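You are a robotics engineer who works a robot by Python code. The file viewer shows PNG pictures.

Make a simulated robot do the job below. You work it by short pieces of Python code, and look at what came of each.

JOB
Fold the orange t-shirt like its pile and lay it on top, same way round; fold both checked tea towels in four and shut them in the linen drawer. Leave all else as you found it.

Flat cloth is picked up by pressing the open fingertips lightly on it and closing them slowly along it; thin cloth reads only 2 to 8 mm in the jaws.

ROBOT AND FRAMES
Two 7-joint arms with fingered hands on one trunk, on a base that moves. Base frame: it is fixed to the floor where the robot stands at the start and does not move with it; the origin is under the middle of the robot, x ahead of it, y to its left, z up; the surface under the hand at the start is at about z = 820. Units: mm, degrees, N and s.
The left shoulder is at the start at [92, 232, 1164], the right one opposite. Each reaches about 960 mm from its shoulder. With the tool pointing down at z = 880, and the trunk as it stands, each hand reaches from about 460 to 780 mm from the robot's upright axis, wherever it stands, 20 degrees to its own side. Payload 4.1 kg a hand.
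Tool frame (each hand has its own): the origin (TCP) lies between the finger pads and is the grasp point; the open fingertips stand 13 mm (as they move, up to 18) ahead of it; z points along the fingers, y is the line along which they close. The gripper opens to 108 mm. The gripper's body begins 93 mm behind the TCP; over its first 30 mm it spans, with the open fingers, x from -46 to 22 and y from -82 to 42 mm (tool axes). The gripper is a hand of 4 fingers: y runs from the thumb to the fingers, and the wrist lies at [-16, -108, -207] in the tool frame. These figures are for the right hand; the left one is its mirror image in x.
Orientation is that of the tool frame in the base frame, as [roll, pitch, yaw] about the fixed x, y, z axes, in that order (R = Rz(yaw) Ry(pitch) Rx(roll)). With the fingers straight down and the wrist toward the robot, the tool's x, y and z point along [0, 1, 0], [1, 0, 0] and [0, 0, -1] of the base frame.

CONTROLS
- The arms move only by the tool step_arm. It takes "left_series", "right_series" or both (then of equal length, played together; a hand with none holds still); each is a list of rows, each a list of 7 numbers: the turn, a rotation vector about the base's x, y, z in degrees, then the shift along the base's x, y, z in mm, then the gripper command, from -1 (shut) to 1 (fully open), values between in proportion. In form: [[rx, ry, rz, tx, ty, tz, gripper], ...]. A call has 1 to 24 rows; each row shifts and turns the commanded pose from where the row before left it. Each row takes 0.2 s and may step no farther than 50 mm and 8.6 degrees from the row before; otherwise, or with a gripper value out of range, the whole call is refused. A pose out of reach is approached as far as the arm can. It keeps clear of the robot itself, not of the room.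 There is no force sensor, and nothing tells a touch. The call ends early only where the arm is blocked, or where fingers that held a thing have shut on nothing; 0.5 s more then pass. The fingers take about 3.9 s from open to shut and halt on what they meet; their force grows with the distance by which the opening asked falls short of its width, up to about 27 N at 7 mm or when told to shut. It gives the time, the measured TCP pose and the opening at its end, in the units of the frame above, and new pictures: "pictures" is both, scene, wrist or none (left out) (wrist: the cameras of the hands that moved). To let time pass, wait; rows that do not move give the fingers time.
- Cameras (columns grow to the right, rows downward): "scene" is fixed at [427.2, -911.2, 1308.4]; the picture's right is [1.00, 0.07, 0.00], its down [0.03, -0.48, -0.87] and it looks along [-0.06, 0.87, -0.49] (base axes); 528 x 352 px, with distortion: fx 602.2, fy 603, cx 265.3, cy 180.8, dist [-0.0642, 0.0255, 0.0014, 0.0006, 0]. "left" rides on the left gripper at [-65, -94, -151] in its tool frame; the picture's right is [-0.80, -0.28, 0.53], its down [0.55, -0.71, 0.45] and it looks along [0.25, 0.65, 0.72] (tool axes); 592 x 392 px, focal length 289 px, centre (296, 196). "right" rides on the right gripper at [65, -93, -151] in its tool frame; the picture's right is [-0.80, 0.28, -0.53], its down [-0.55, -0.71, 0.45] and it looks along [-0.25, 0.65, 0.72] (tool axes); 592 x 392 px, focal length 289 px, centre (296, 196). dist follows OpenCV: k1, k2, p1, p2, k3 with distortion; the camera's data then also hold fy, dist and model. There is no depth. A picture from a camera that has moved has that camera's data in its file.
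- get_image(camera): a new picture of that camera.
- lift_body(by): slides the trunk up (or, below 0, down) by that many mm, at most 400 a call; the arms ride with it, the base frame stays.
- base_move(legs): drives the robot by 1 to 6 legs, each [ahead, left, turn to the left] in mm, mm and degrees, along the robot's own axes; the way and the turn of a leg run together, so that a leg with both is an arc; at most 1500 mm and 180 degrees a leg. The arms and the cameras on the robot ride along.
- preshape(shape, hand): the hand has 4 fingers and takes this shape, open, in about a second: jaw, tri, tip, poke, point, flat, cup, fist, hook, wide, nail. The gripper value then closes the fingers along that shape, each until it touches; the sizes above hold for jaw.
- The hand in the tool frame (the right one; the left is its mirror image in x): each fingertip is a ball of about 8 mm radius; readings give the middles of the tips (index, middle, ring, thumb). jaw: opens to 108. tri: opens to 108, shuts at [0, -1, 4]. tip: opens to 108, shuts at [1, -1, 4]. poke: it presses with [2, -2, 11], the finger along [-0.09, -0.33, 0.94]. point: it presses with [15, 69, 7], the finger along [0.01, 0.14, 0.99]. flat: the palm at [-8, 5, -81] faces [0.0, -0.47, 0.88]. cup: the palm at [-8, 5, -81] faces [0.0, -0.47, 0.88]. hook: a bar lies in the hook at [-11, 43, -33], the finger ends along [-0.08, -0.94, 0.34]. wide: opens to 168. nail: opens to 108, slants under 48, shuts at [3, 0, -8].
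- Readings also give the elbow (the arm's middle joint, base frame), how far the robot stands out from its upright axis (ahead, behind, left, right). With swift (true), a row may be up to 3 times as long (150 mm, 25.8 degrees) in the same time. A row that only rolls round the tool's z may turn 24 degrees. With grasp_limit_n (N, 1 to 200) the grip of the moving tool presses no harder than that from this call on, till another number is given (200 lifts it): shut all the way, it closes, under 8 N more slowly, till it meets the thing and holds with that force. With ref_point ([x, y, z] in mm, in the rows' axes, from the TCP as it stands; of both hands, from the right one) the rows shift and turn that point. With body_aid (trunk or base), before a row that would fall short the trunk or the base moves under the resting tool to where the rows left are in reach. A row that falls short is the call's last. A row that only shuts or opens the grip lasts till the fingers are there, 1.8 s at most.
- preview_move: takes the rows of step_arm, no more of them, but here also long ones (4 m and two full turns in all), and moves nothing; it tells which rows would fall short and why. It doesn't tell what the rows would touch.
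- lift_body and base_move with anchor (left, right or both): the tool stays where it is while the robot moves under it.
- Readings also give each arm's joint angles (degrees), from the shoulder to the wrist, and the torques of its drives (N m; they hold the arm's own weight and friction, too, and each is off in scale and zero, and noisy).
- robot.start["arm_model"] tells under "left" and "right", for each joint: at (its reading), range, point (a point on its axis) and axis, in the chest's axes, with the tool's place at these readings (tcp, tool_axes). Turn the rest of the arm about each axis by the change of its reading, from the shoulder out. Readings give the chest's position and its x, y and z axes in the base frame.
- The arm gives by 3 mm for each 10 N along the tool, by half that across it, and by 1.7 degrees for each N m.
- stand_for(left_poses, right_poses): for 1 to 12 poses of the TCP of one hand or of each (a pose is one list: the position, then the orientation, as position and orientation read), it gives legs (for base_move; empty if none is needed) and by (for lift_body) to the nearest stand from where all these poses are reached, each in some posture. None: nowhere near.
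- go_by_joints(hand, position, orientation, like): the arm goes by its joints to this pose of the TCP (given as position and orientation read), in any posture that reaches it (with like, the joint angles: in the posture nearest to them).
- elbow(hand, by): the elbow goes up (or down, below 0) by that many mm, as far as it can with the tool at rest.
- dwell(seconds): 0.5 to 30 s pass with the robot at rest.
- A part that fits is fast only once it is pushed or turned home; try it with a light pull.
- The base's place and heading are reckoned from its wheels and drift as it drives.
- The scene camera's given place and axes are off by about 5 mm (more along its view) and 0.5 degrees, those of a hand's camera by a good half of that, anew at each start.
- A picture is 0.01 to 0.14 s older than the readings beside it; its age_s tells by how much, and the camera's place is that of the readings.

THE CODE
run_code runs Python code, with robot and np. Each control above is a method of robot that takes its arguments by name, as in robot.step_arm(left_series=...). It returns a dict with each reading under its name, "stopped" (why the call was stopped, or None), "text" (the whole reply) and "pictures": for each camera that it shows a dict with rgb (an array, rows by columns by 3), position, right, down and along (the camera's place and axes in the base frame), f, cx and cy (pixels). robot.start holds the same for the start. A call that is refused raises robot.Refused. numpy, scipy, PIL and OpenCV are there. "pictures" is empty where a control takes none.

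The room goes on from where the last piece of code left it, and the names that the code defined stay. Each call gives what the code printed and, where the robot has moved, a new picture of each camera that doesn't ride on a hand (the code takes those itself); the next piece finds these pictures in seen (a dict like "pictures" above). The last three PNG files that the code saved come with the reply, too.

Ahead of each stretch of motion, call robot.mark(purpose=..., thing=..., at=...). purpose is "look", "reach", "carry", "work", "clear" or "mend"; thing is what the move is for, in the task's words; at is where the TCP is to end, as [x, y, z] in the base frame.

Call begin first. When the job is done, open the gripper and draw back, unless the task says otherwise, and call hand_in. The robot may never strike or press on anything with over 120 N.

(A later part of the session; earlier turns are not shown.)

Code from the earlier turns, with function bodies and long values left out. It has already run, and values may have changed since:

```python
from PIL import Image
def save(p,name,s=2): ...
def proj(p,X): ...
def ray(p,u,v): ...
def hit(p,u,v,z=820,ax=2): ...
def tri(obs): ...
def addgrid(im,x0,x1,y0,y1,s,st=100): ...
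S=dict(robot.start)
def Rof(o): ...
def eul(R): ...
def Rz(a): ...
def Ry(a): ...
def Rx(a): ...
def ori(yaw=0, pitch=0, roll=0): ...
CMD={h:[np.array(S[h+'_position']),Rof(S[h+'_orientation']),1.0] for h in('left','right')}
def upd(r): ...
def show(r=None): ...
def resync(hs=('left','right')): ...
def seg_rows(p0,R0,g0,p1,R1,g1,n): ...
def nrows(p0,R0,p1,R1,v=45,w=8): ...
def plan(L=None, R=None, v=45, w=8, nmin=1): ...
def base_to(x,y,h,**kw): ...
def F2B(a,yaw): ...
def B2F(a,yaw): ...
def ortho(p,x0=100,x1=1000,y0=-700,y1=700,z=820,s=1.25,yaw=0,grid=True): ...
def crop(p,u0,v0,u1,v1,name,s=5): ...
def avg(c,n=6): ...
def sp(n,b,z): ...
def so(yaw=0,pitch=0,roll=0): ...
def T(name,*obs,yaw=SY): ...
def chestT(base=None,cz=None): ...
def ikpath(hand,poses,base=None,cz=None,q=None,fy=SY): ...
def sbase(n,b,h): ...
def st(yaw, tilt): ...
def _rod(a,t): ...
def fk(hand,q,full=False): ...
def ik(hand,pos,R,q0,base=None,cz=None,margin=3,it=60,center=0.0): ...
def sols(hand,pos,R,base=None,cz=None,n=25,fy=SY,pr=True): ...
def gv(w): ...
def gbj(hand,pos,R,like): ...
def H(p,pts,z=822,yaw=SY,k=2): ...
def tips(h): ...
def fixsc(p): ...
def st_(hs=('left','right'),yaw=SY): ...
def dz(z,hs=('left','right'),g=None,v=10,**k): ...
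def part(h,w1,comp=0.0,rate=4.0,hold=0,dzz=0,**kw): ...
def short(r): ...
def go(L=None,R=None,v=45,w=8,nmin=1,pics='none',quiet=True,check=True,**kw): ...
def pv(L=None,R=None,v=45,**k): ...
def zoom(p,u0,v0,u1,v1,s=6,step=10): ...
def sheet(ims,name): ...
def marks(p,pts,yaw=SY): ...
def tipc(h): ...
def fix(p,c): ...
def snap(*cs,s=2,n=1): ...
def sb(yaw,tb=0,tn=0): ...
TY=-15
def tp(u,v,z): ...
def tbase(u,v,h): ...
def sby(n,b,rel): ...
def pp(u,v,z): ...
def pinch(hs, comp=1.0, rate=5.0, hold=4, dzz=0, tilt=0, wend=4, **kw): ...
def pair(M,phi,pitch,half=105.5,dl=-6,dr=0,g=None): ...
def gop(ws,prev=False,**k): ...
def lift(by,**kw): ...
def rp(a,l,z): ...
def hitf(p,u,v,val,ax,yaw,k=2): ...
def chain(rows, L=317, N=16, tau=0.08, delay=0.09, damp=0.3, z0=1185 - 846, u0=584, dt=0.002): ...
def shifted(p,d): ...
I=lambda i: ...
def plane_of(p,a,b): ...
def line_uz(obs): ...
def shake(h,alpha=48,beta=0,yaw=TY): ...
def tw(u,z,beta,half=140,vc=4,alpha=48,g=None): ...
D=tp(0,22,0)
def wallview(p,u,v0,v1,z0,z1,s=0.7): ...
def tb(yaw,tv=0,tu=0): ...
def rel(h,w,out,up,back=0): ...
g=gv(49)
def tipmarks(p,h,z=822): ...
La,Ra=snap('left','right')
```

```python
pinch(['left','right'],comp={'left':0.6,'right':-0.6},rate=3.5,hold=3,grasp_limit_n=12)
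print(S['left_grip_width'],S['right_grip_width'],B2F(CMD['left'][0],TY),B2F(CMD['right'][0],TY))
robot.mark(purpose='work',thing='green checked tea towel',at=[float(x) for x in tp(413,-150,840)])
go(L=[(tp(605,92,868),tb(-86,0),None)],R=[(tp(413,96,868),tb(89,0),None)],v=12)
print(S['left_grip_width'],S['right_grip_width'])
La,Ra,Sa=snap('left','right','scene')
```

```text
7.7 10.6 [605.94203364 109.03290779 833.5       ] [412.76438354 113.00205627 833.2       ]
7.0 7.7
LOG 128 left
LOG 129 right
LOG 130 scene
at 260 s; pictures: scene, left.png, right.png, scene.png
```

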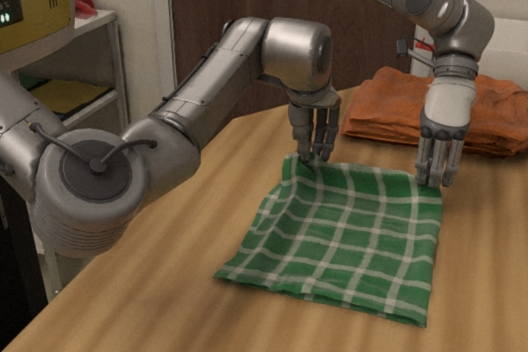

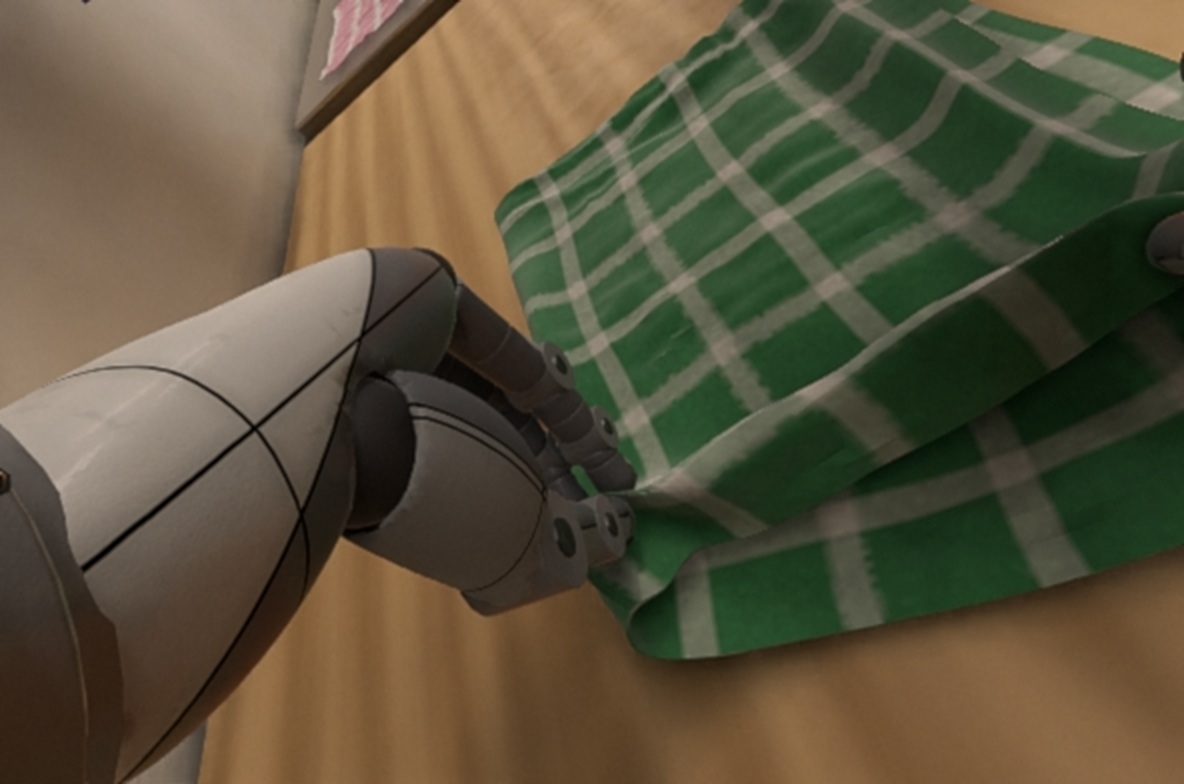

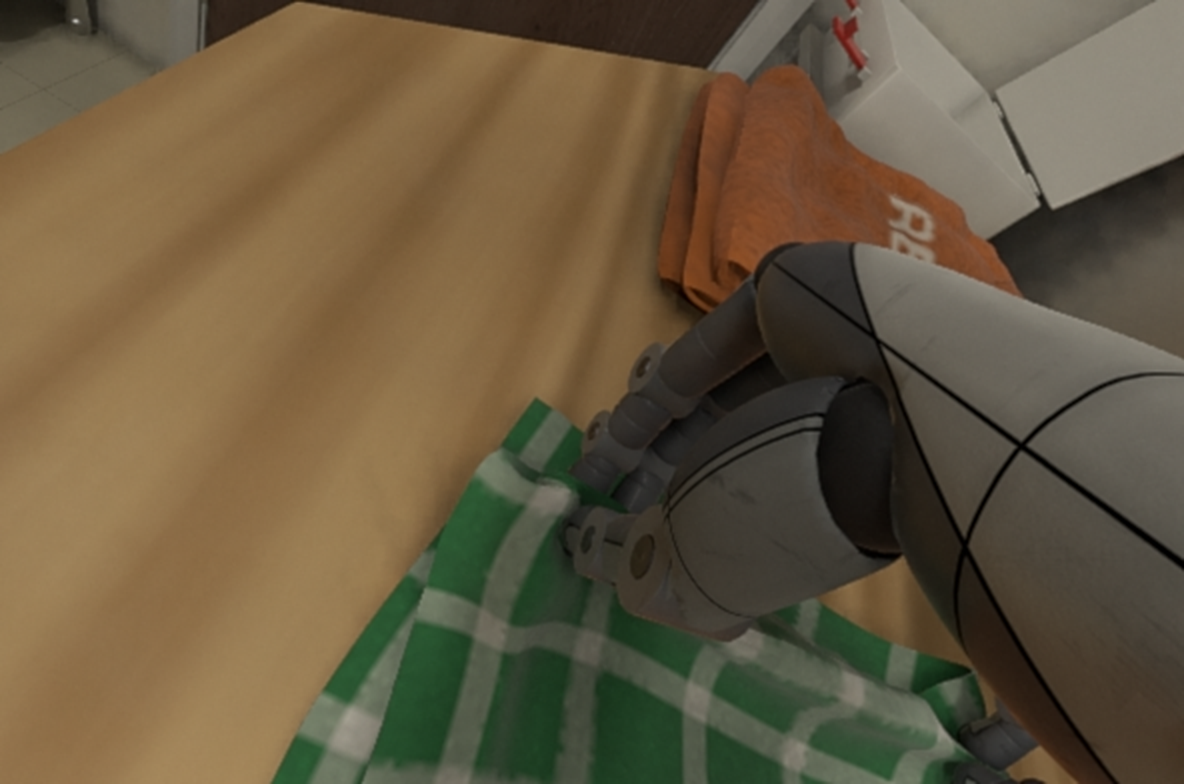

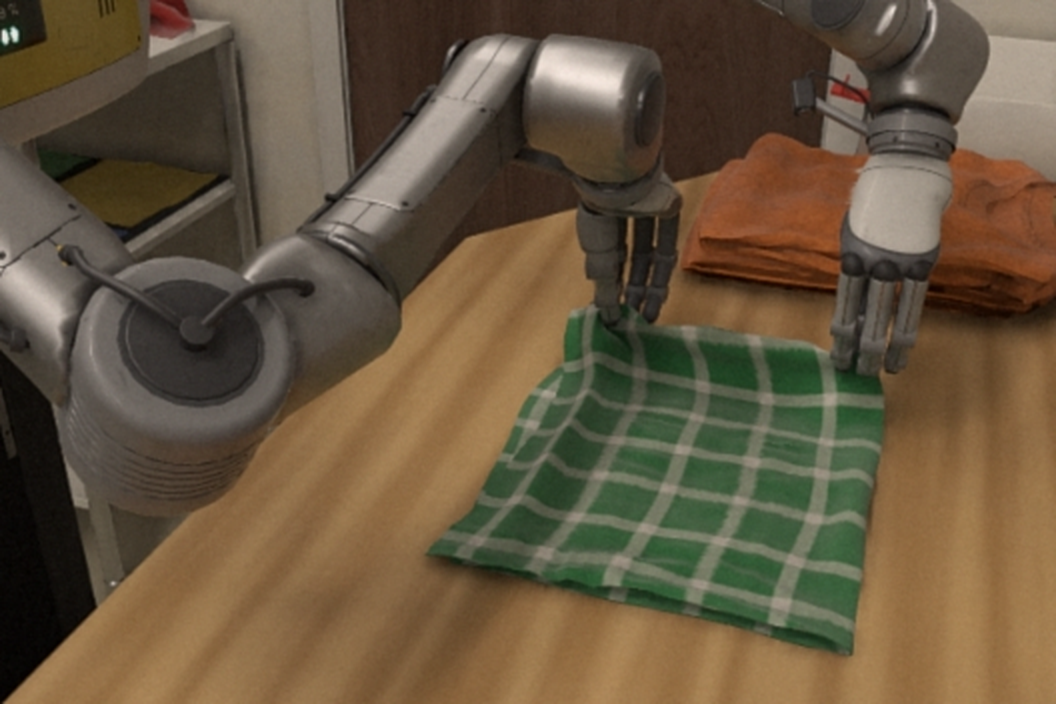

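```python
sheet([ortho(La,350,680,-20,220,822,0.5,TY),ortho(Ra,350,680,-20,220,822,0.5,TY)],'z.png')
H(La,[(1184,548),(1060,583),(860,625),(700,658)],z=822,yaw=TY)
H(Ra,[(537,398),(583,432),(810,600),(900,645)],z=823,yaw=TY)
Image.fromarray(zoom(Ra,190,180,370,330,6)).save('z2.png')
```

```text
[(475, 154), (503, 151), (553, 143), (604, 134)]
[(388, 159), (413, 157), (556, 145), (624, 152)]
at 260 s; pictures: z.png, z2.png
```

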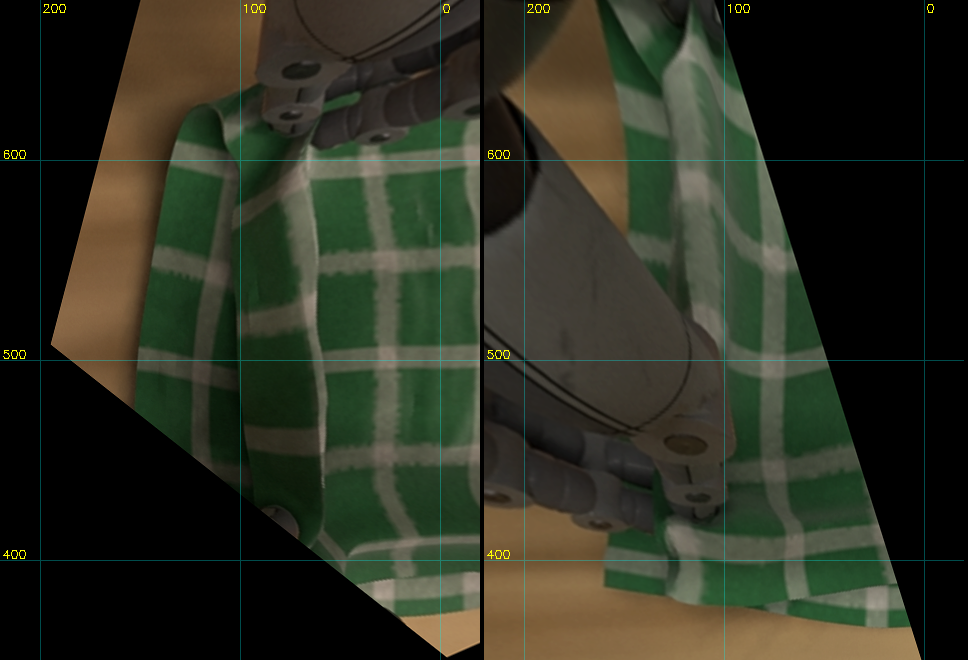

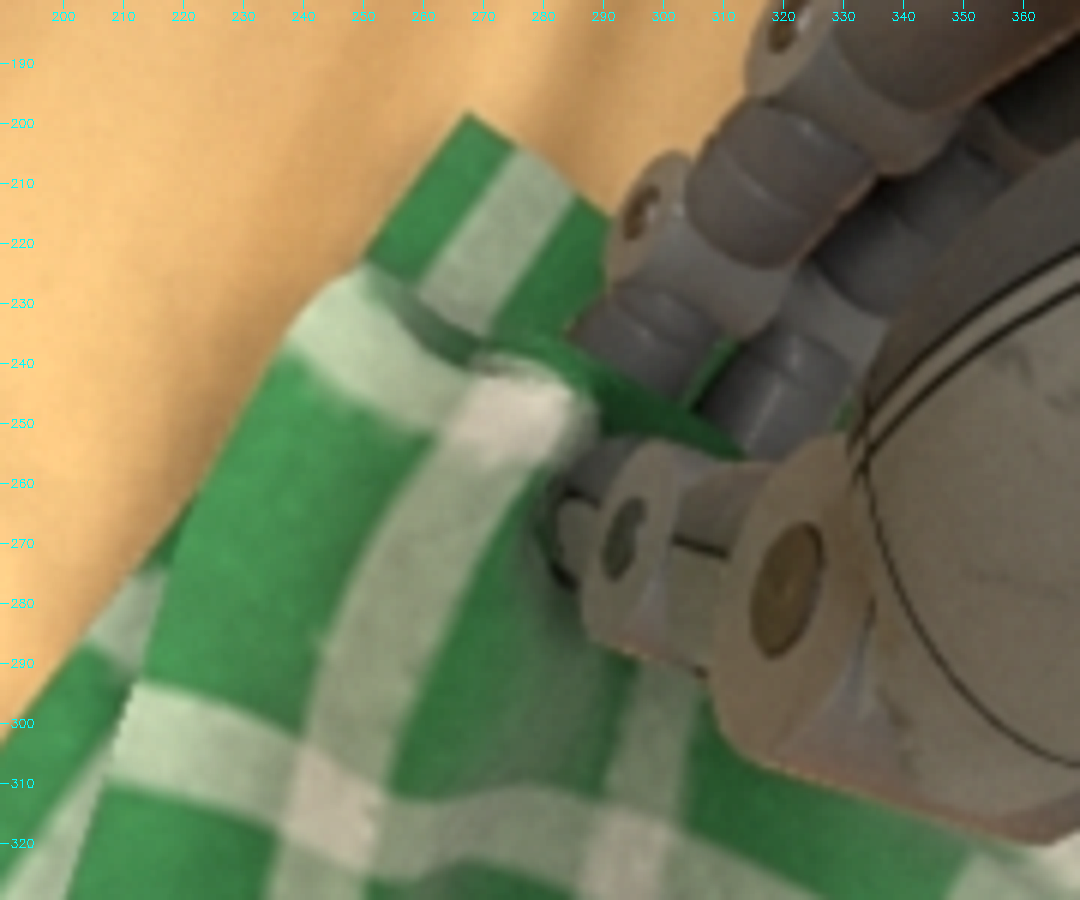

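```python
robot.mark(purpose='mend',thing='green checked tea towel',at=[float(x) for x in tp(413,121,833)])
go(L=[(tp(603,106,848),None,None)],R=[(tp(413,102,848),None,None)],v=12)
go(R=[(tp(413,121,848),tb(89,-0.8),gv(49))],v=12,nmin=9)
La,Ra=snap('left','right')
print(np.round([B2F(t,TY) for t in tips('right')],1))
sheet([ortho(La,350,680,-20,220,822,0.5,TY),ortho(Ra,350,680,-20,220,822,0.5,TY)],'z.png')
```

```text
LOG 131 left
LOG 132 right
[[405.  152.7 844.1]
 [422.5 152.3 843.2]
 [440.3 152.2 847.5]
 [414.7  87.  846. ]]
at 264 s; pictures: scene, left.png, right.png, z.png
```

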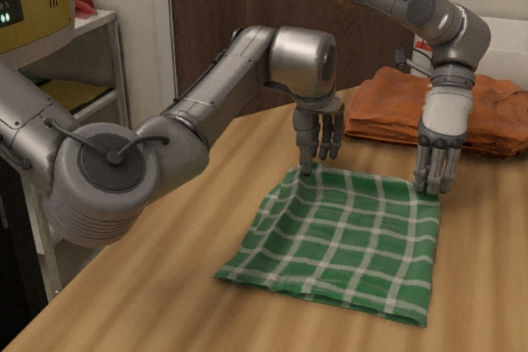

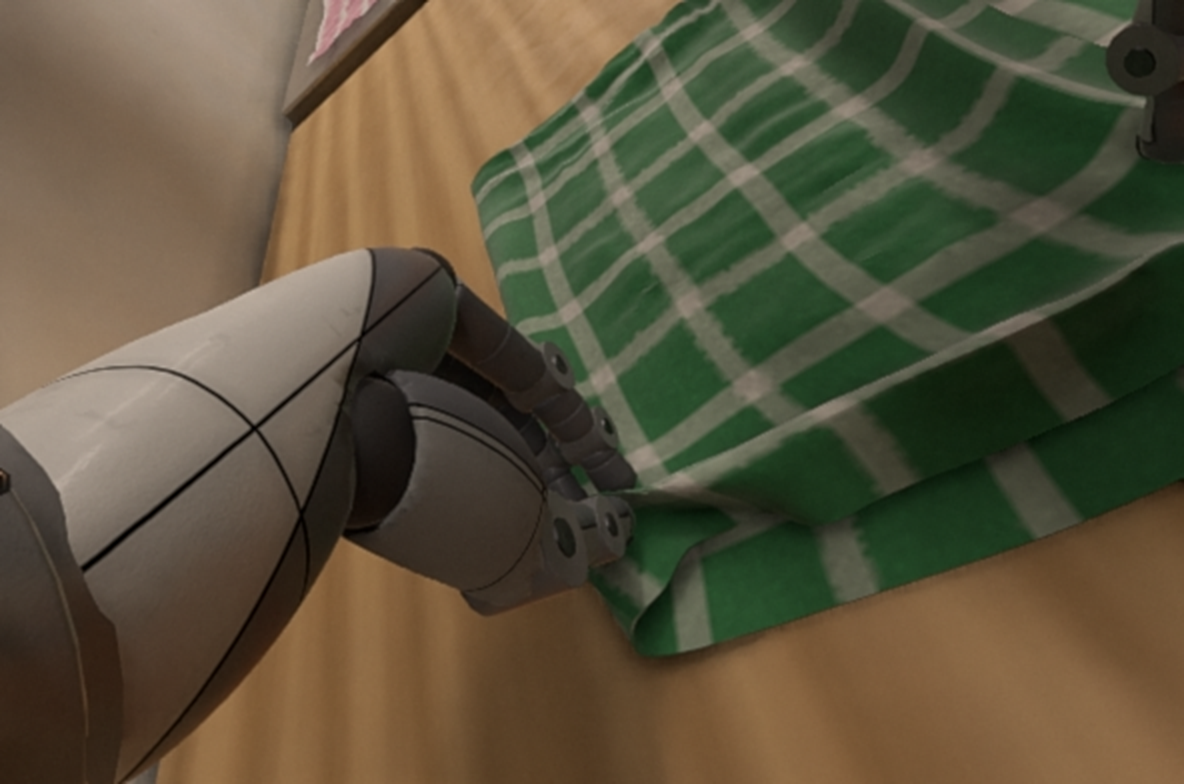

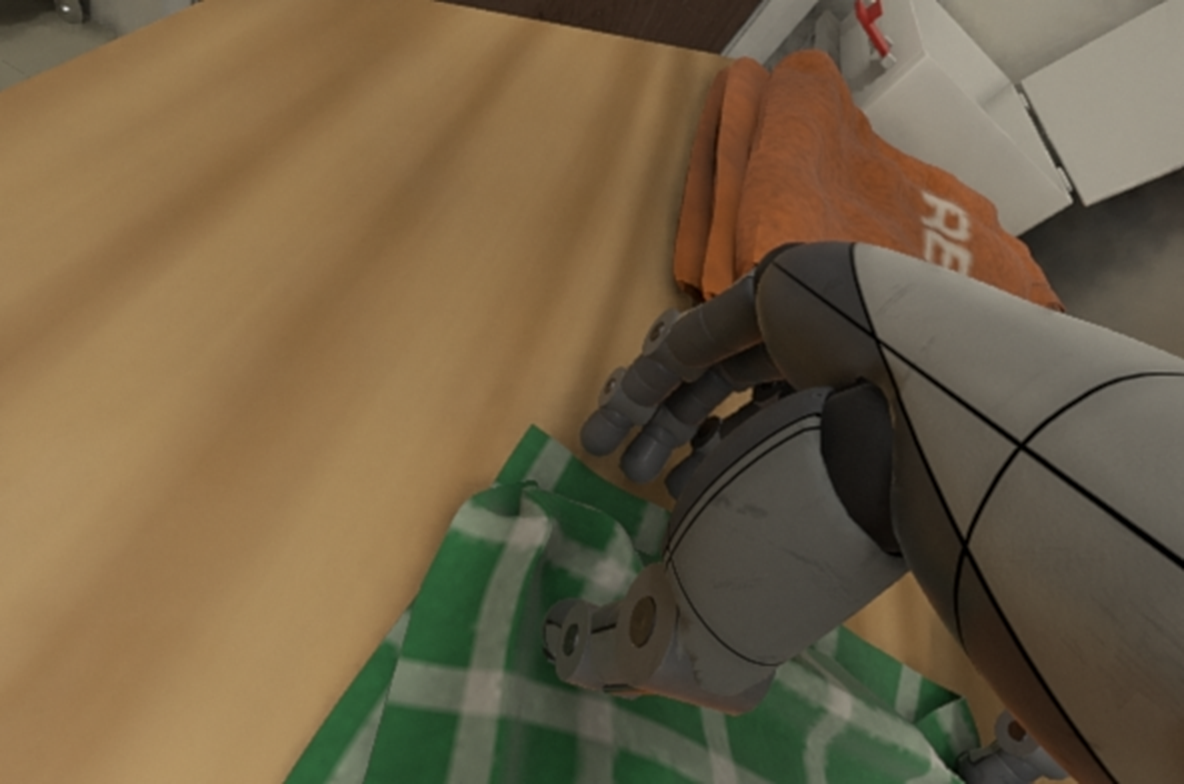

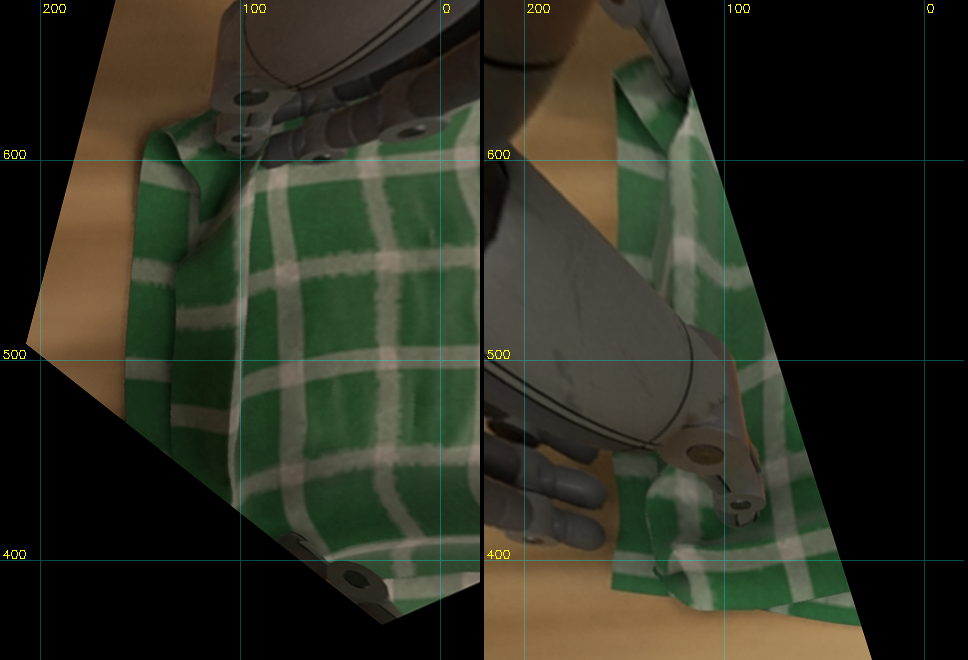

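```python
go(R=[(tp(415,118,832.4),tb(89,0.2),None)],v=6)
print(np.round([B2F(t,TY) for t in tips('right')],1))
pinch(['right'],comp=-0.7,rate=3.5,hold=3,grasp_limit_n=12)
print(S['left_grip_width'],S['right_grip_width'],B2F(CMD['right'][0],TY))
robot.mark(purpose='work',thing='green checked tea towel',at=[float(x) for x in tp(413,-150,840)])
go(L=[(tp(603,82,876),tb(-86,0),None)],R=[(tp(415,82,872),tb(89,0),None)],v=12)
print(S['left_grip_width'],S['right_grip_width'])
La,Ra,Sa=snap('left','right','scene')
```

```text
[[407.2 150.1 830.3]
 [424.7 149.7 829.5]
 [442.5 149.6 833.9]
 [416.8  84.4 831.5]]
7.0 13.4 [414.72512292 102.25239883 832.4       ]
7.0 12.8
LOG 133 left
LOG 134 right
LOG 135 scene
at 271 s; pictures: scene, left.png, right.png, scene.png
```

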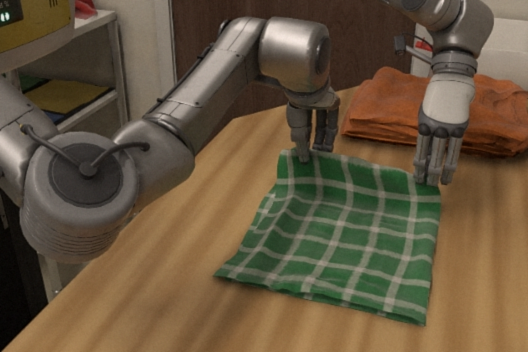

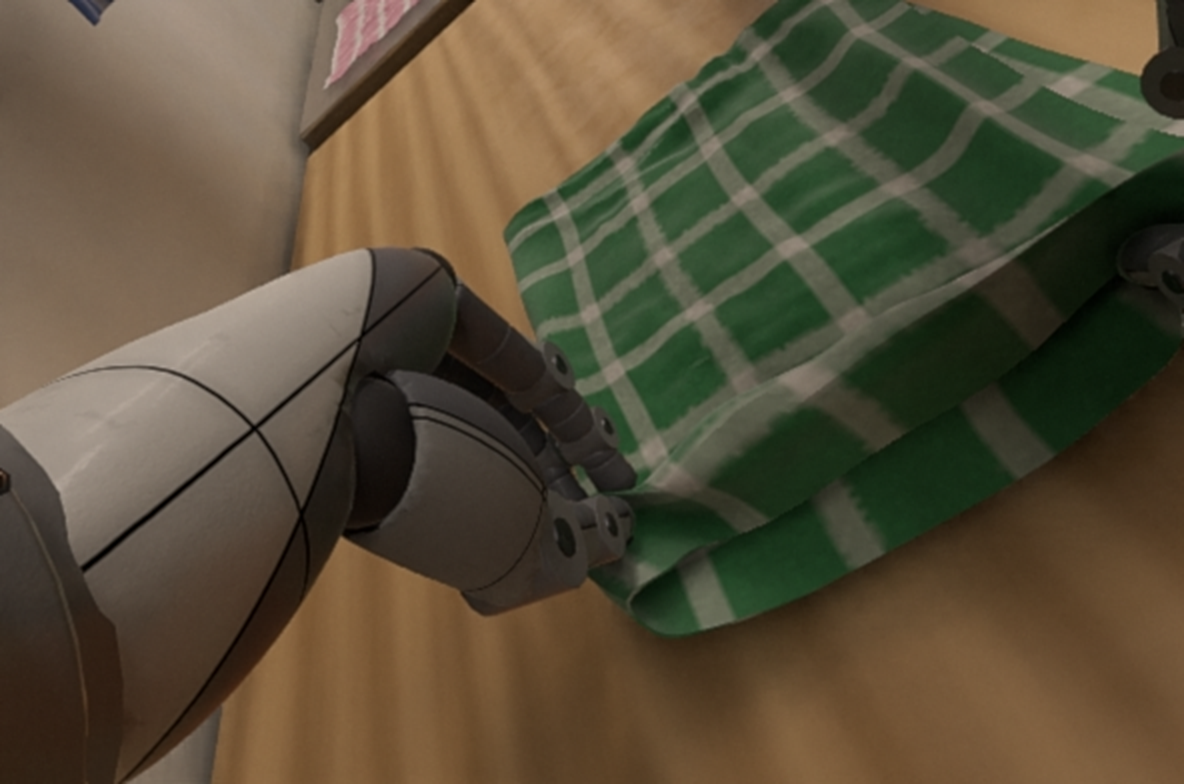

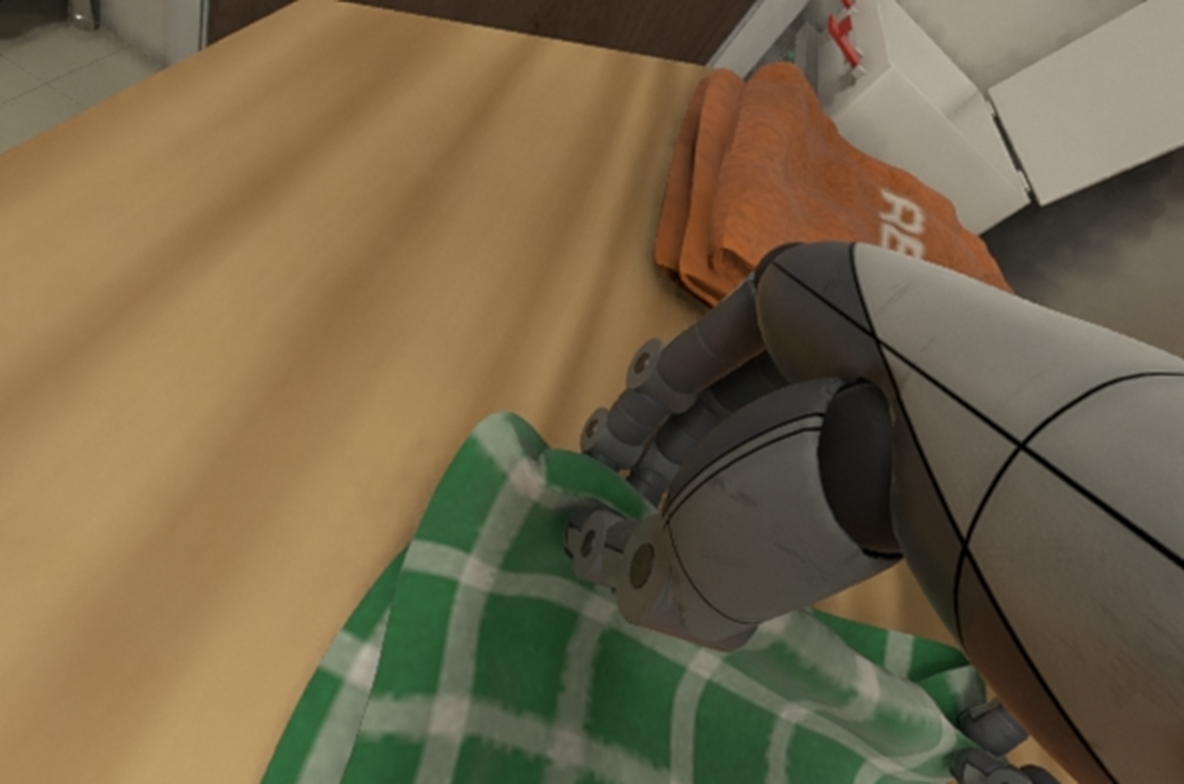

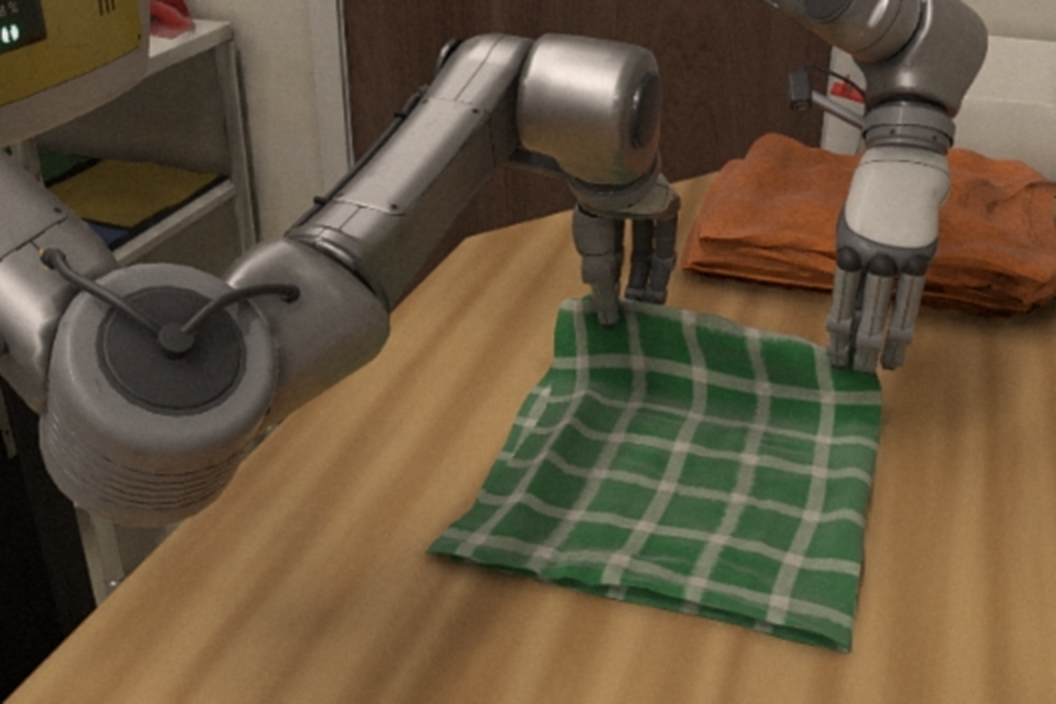

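```python
def cf(v,z,t,uL=603,uR=413,g=None,dvL=0,dzL=0):
    return (tp(uL,v+dvL,z+dzL),tb(-86,t),g),(tp(uR,v,z),tb(89,t),g)
ws=[cf(35,915,4,603,415),cf(-20,935,12,603,414),cf(-75,918,20,604,413),cf(-115,888,27,605,412),cf(-134,862,31,605,411)]
gop(ws,v=[22,22,22,18,12])
print(S['left_grip_width'],S['right_grip_width'])
La,Ra,Sa=snap('left','right','scene')
```

```text
7.0 7.7
LOG 136 left
LOG 137 right
LOG 138 scene
at 274 s; pictures: scene, left.png, right.png, scene.png
```

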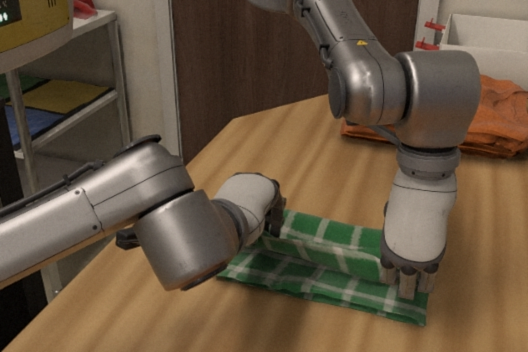

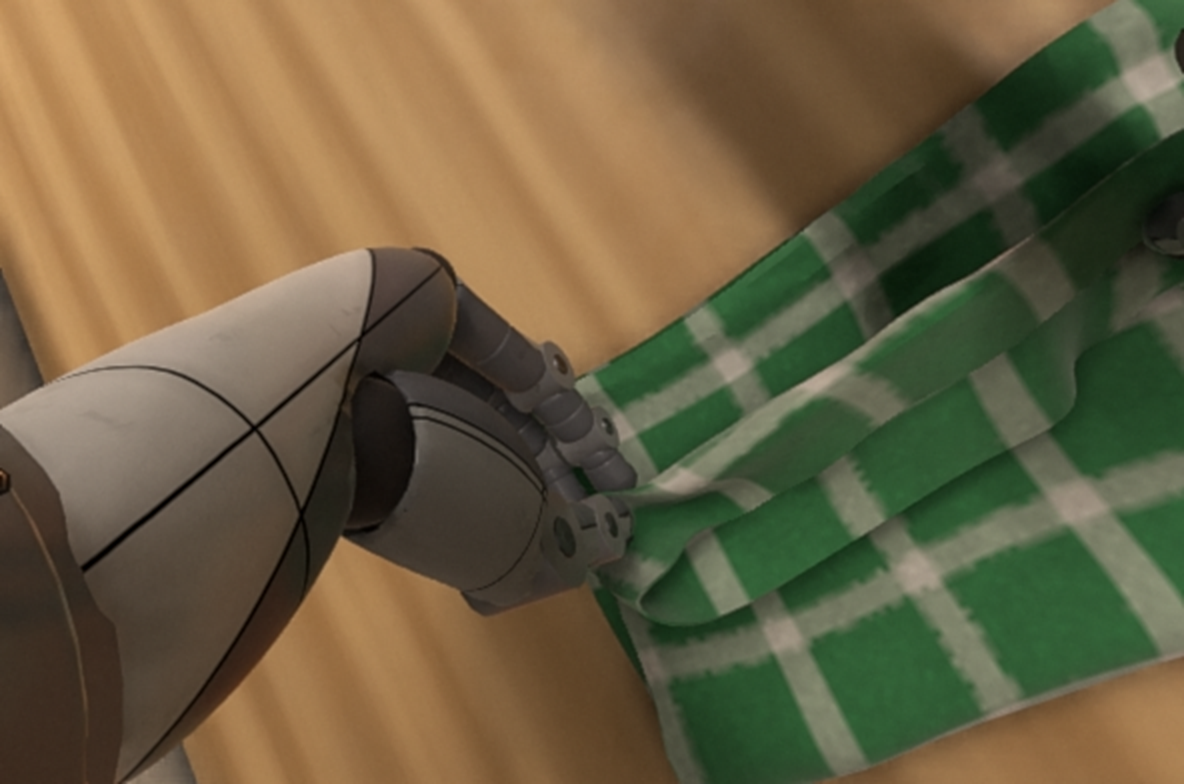

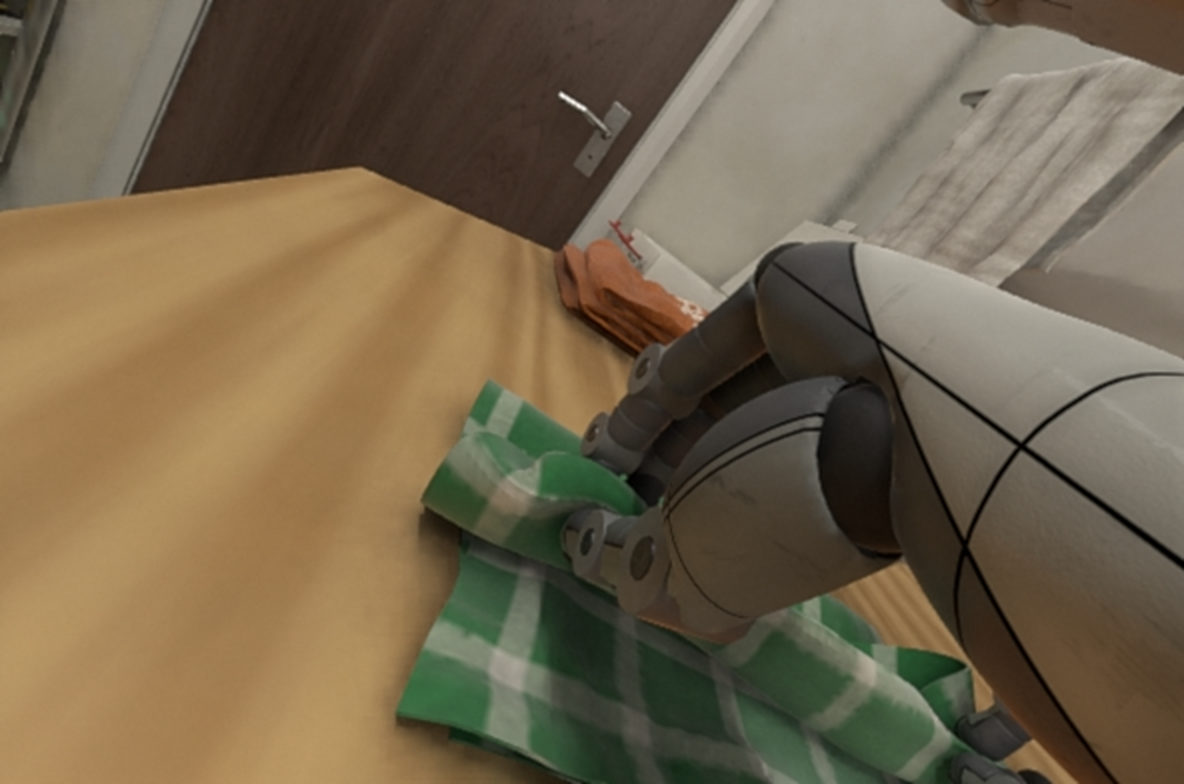

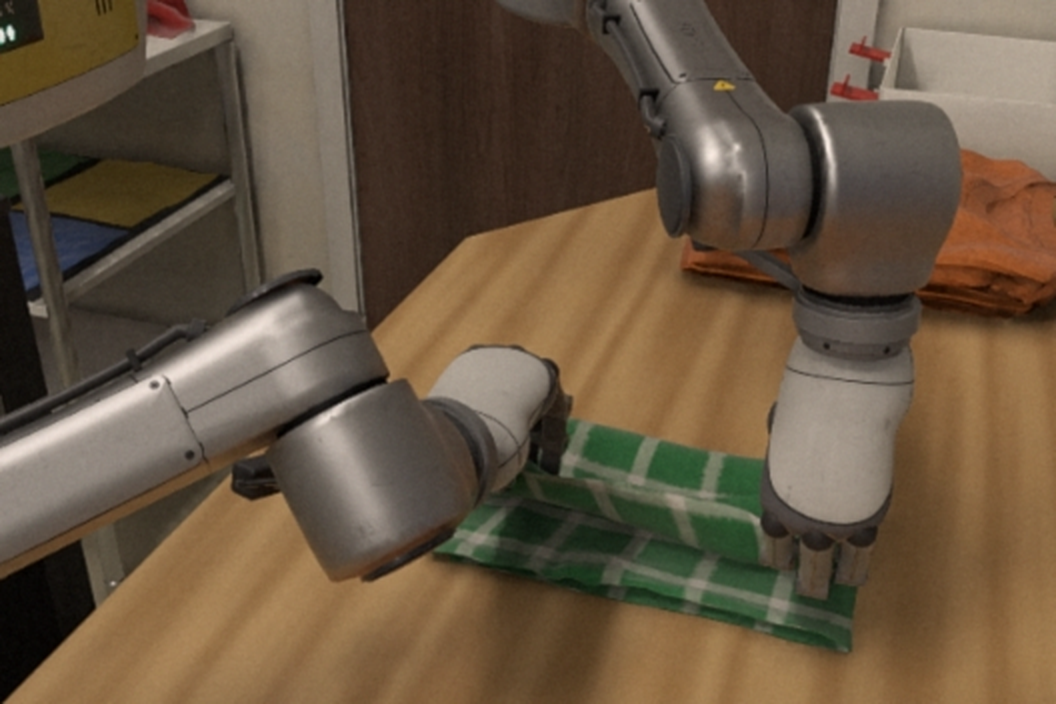

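```python
print('fold');H(La,[(830,778),(1000,712),(1184,655)],z=832,yaw=TY)
print('stripe');H(La,[(680,660),(785,630),(920,570),(1080,500)],z=834,yaw=TY)
print('edge');H(La,[(600,368),(750,275),(900,165),(1110,8)],z=824,yaw=TY)
H(Ra,[(398,715),(450,735),(600,784)],z=824,yaw=TY)
H(Ra,[(488,380),(580,435)],z=835,yaw=TY)
sheet([ortho(La,350,680,-230,40,828,0.5,TY),ortho(Ra,350,680,-230,40,828,0.5,TY)],'z.png')
for h in ('left','right'): print(h,np.round([B2F(t,TY) for t in tips(h)],1))
```

```text
fold
[(589, -22), (533, -25), (484, -24)]
stripe
[(616, -75), (577, -70), (531, -72), (484, -72)]
edge
[(592, -182), (527, -181), (469, -186), (402, -192)]
[(378, -196), (391, -195), (436, -191)]
[(369, -19), (426, -15)]
left [[ 597.3 -142.9  852.3]
 [ 616.2 -141.9  855. ]
 [ 632.6 -139.2  859.8]
 [ 603.7 -131.2  863. ]]
right [[ 403.5 -125.3  863.1]
 [ 420.9 -125.9  864.3]
 [ 437.6 -130.6  864.6]
 [ 408.7 -140.5  857.7]]
at 274 s; pictures: z.png
```

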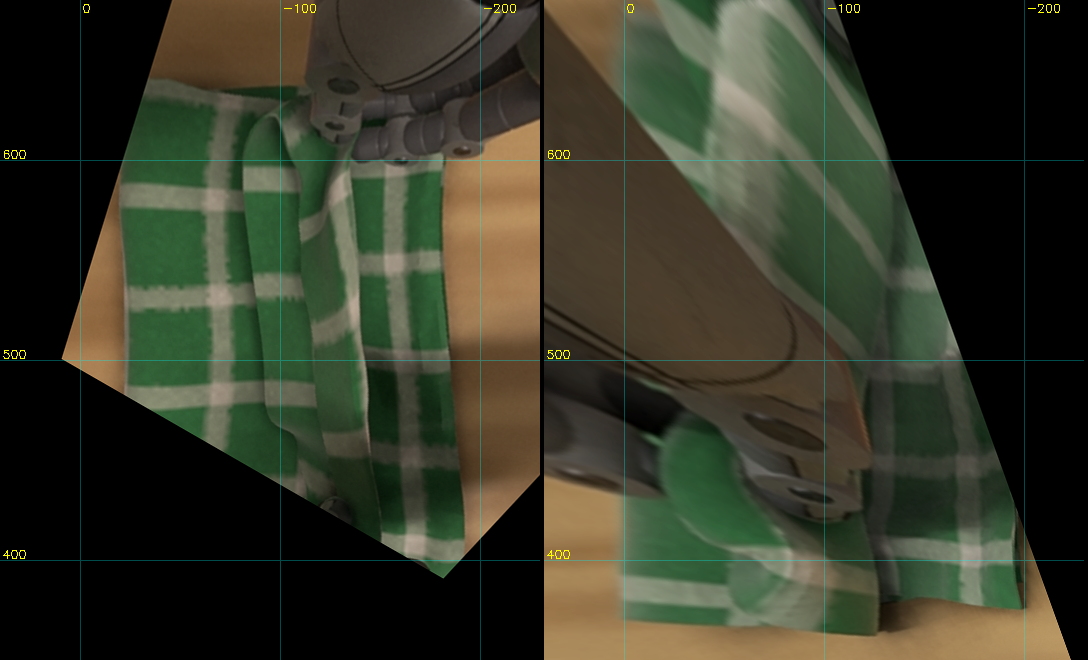

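```python
gop([cf(-126,852,31,605,414,dvL=3)],v=8)
robot.mark(purpose='clear',thing='green checked tea towel',at=[float(x) for x in tp(414,-195,900)])
g=gv(42)
gop([cf(-123,848,6,605,416,g,dvL=3),cf(-150,847,-3,605,416,g,dvL=3),cf(-196,847.5,-4,605,416,g,dvL=3),cf(-200,890,0,600,420,g)],v=[10,12,14,22],nmin=[7,1,1,1])
La,Ra,Sa=snap('left','right','scene')
```

```text
LOG 139 left
LOG 140 right
LOG 141 scene
at 280 s; pictures: scene, left.png, right.png, scene.png
```

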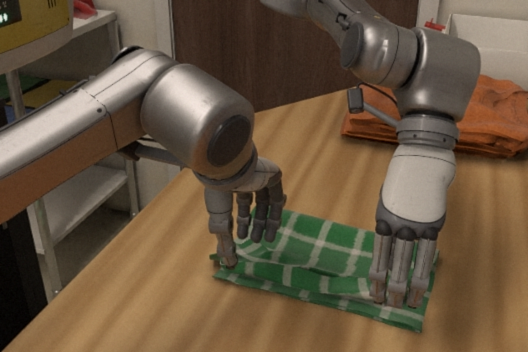

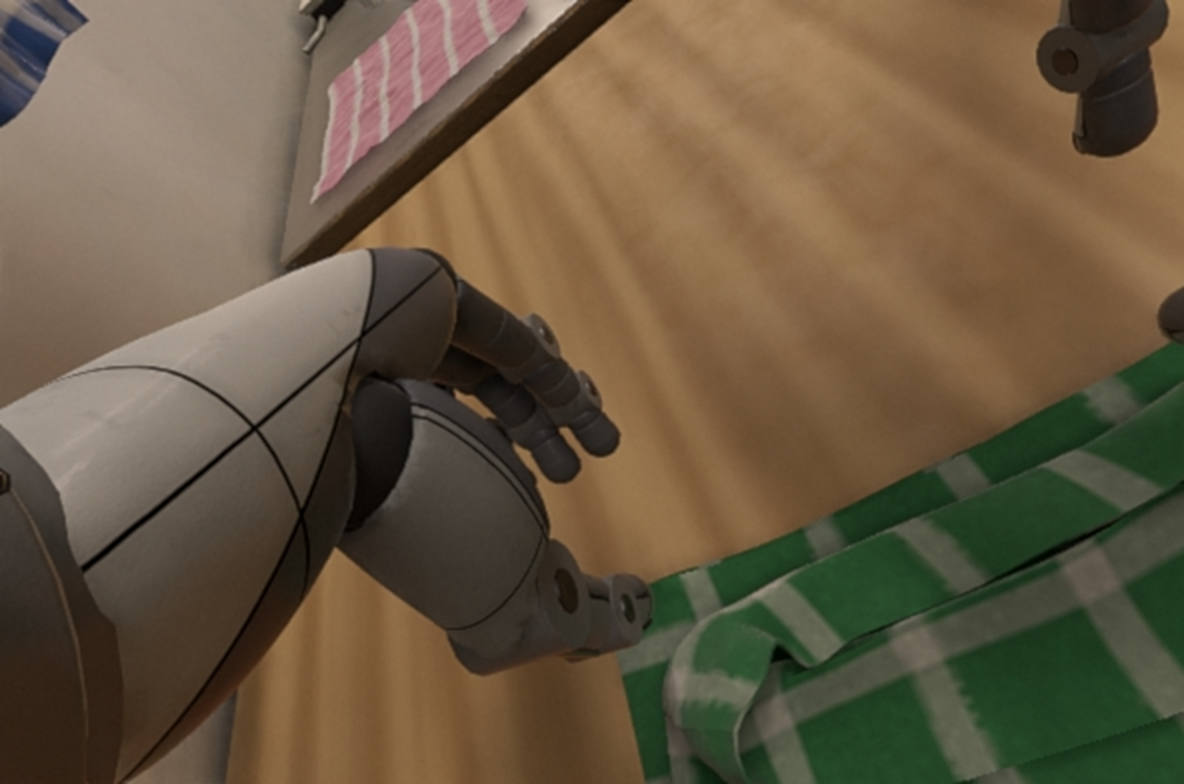

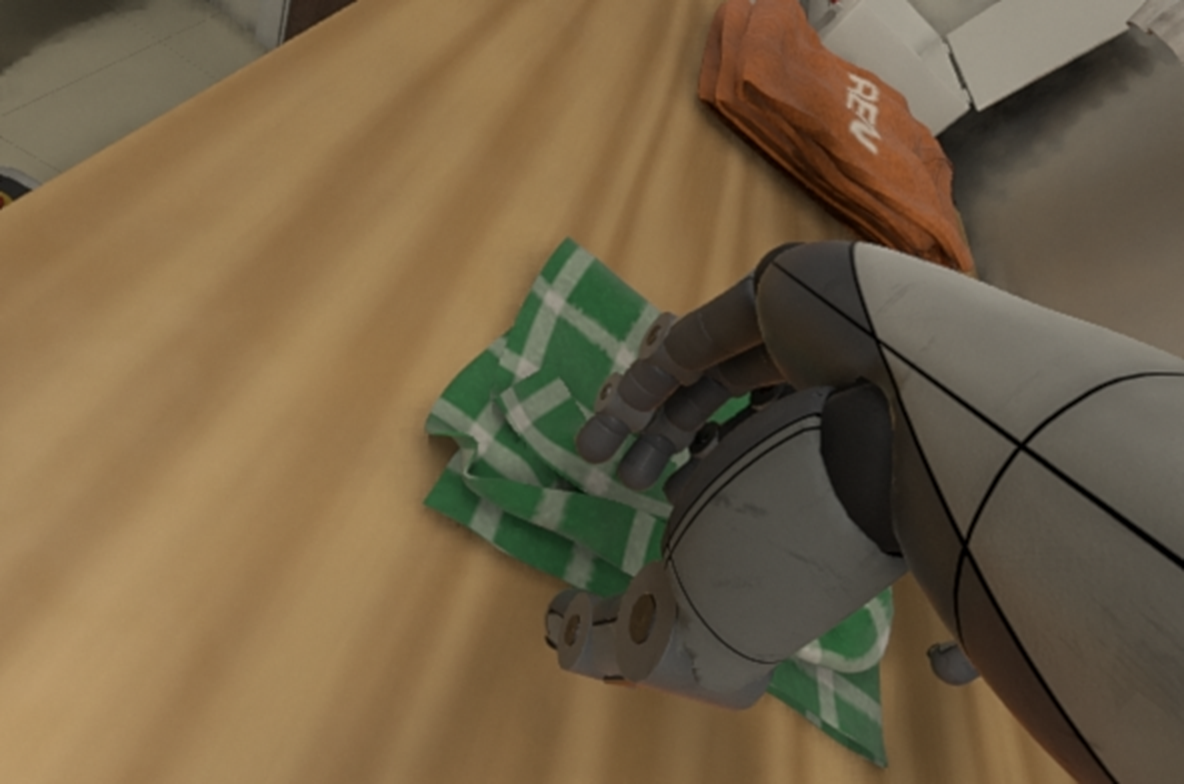

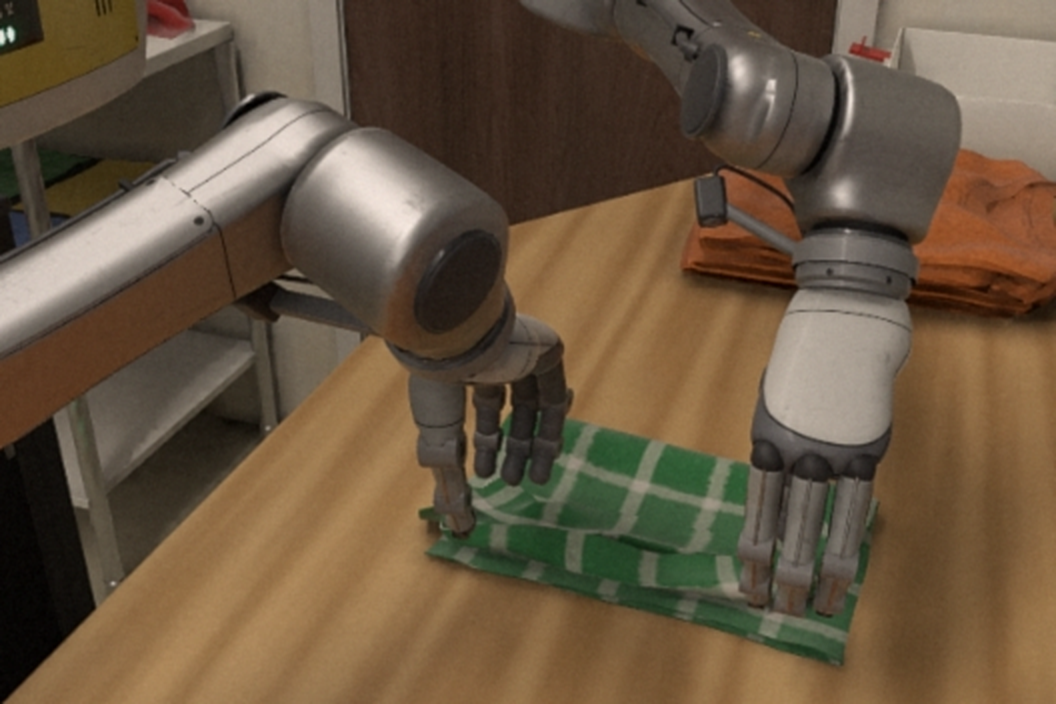

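```python
scs=shifted(I(141),D)
sheet([ortho(La,330,680,-230,20,830,0.5,TY),ortho(Ra,330,680,-230,20,830,0.5,TY),ortho(scs,330,680,-230,20,830,0.5,TY)],'z.png')
La3=fix(avg('left',4),'left');Ra3=fix(avg('right',4),'right');Sa3=fix(avg('scene',4),'scene')
sheet([zoom(La3,300,160,592,392,3),zoom(Ra3,200,110,350,310,4)],'z2.png')
Image.fromarray(zoom(Sa3,200,190,450,340,5)).save('z3.png')
```

```text
at 280 s; pictures: z.png, z2.png, z3.png
```

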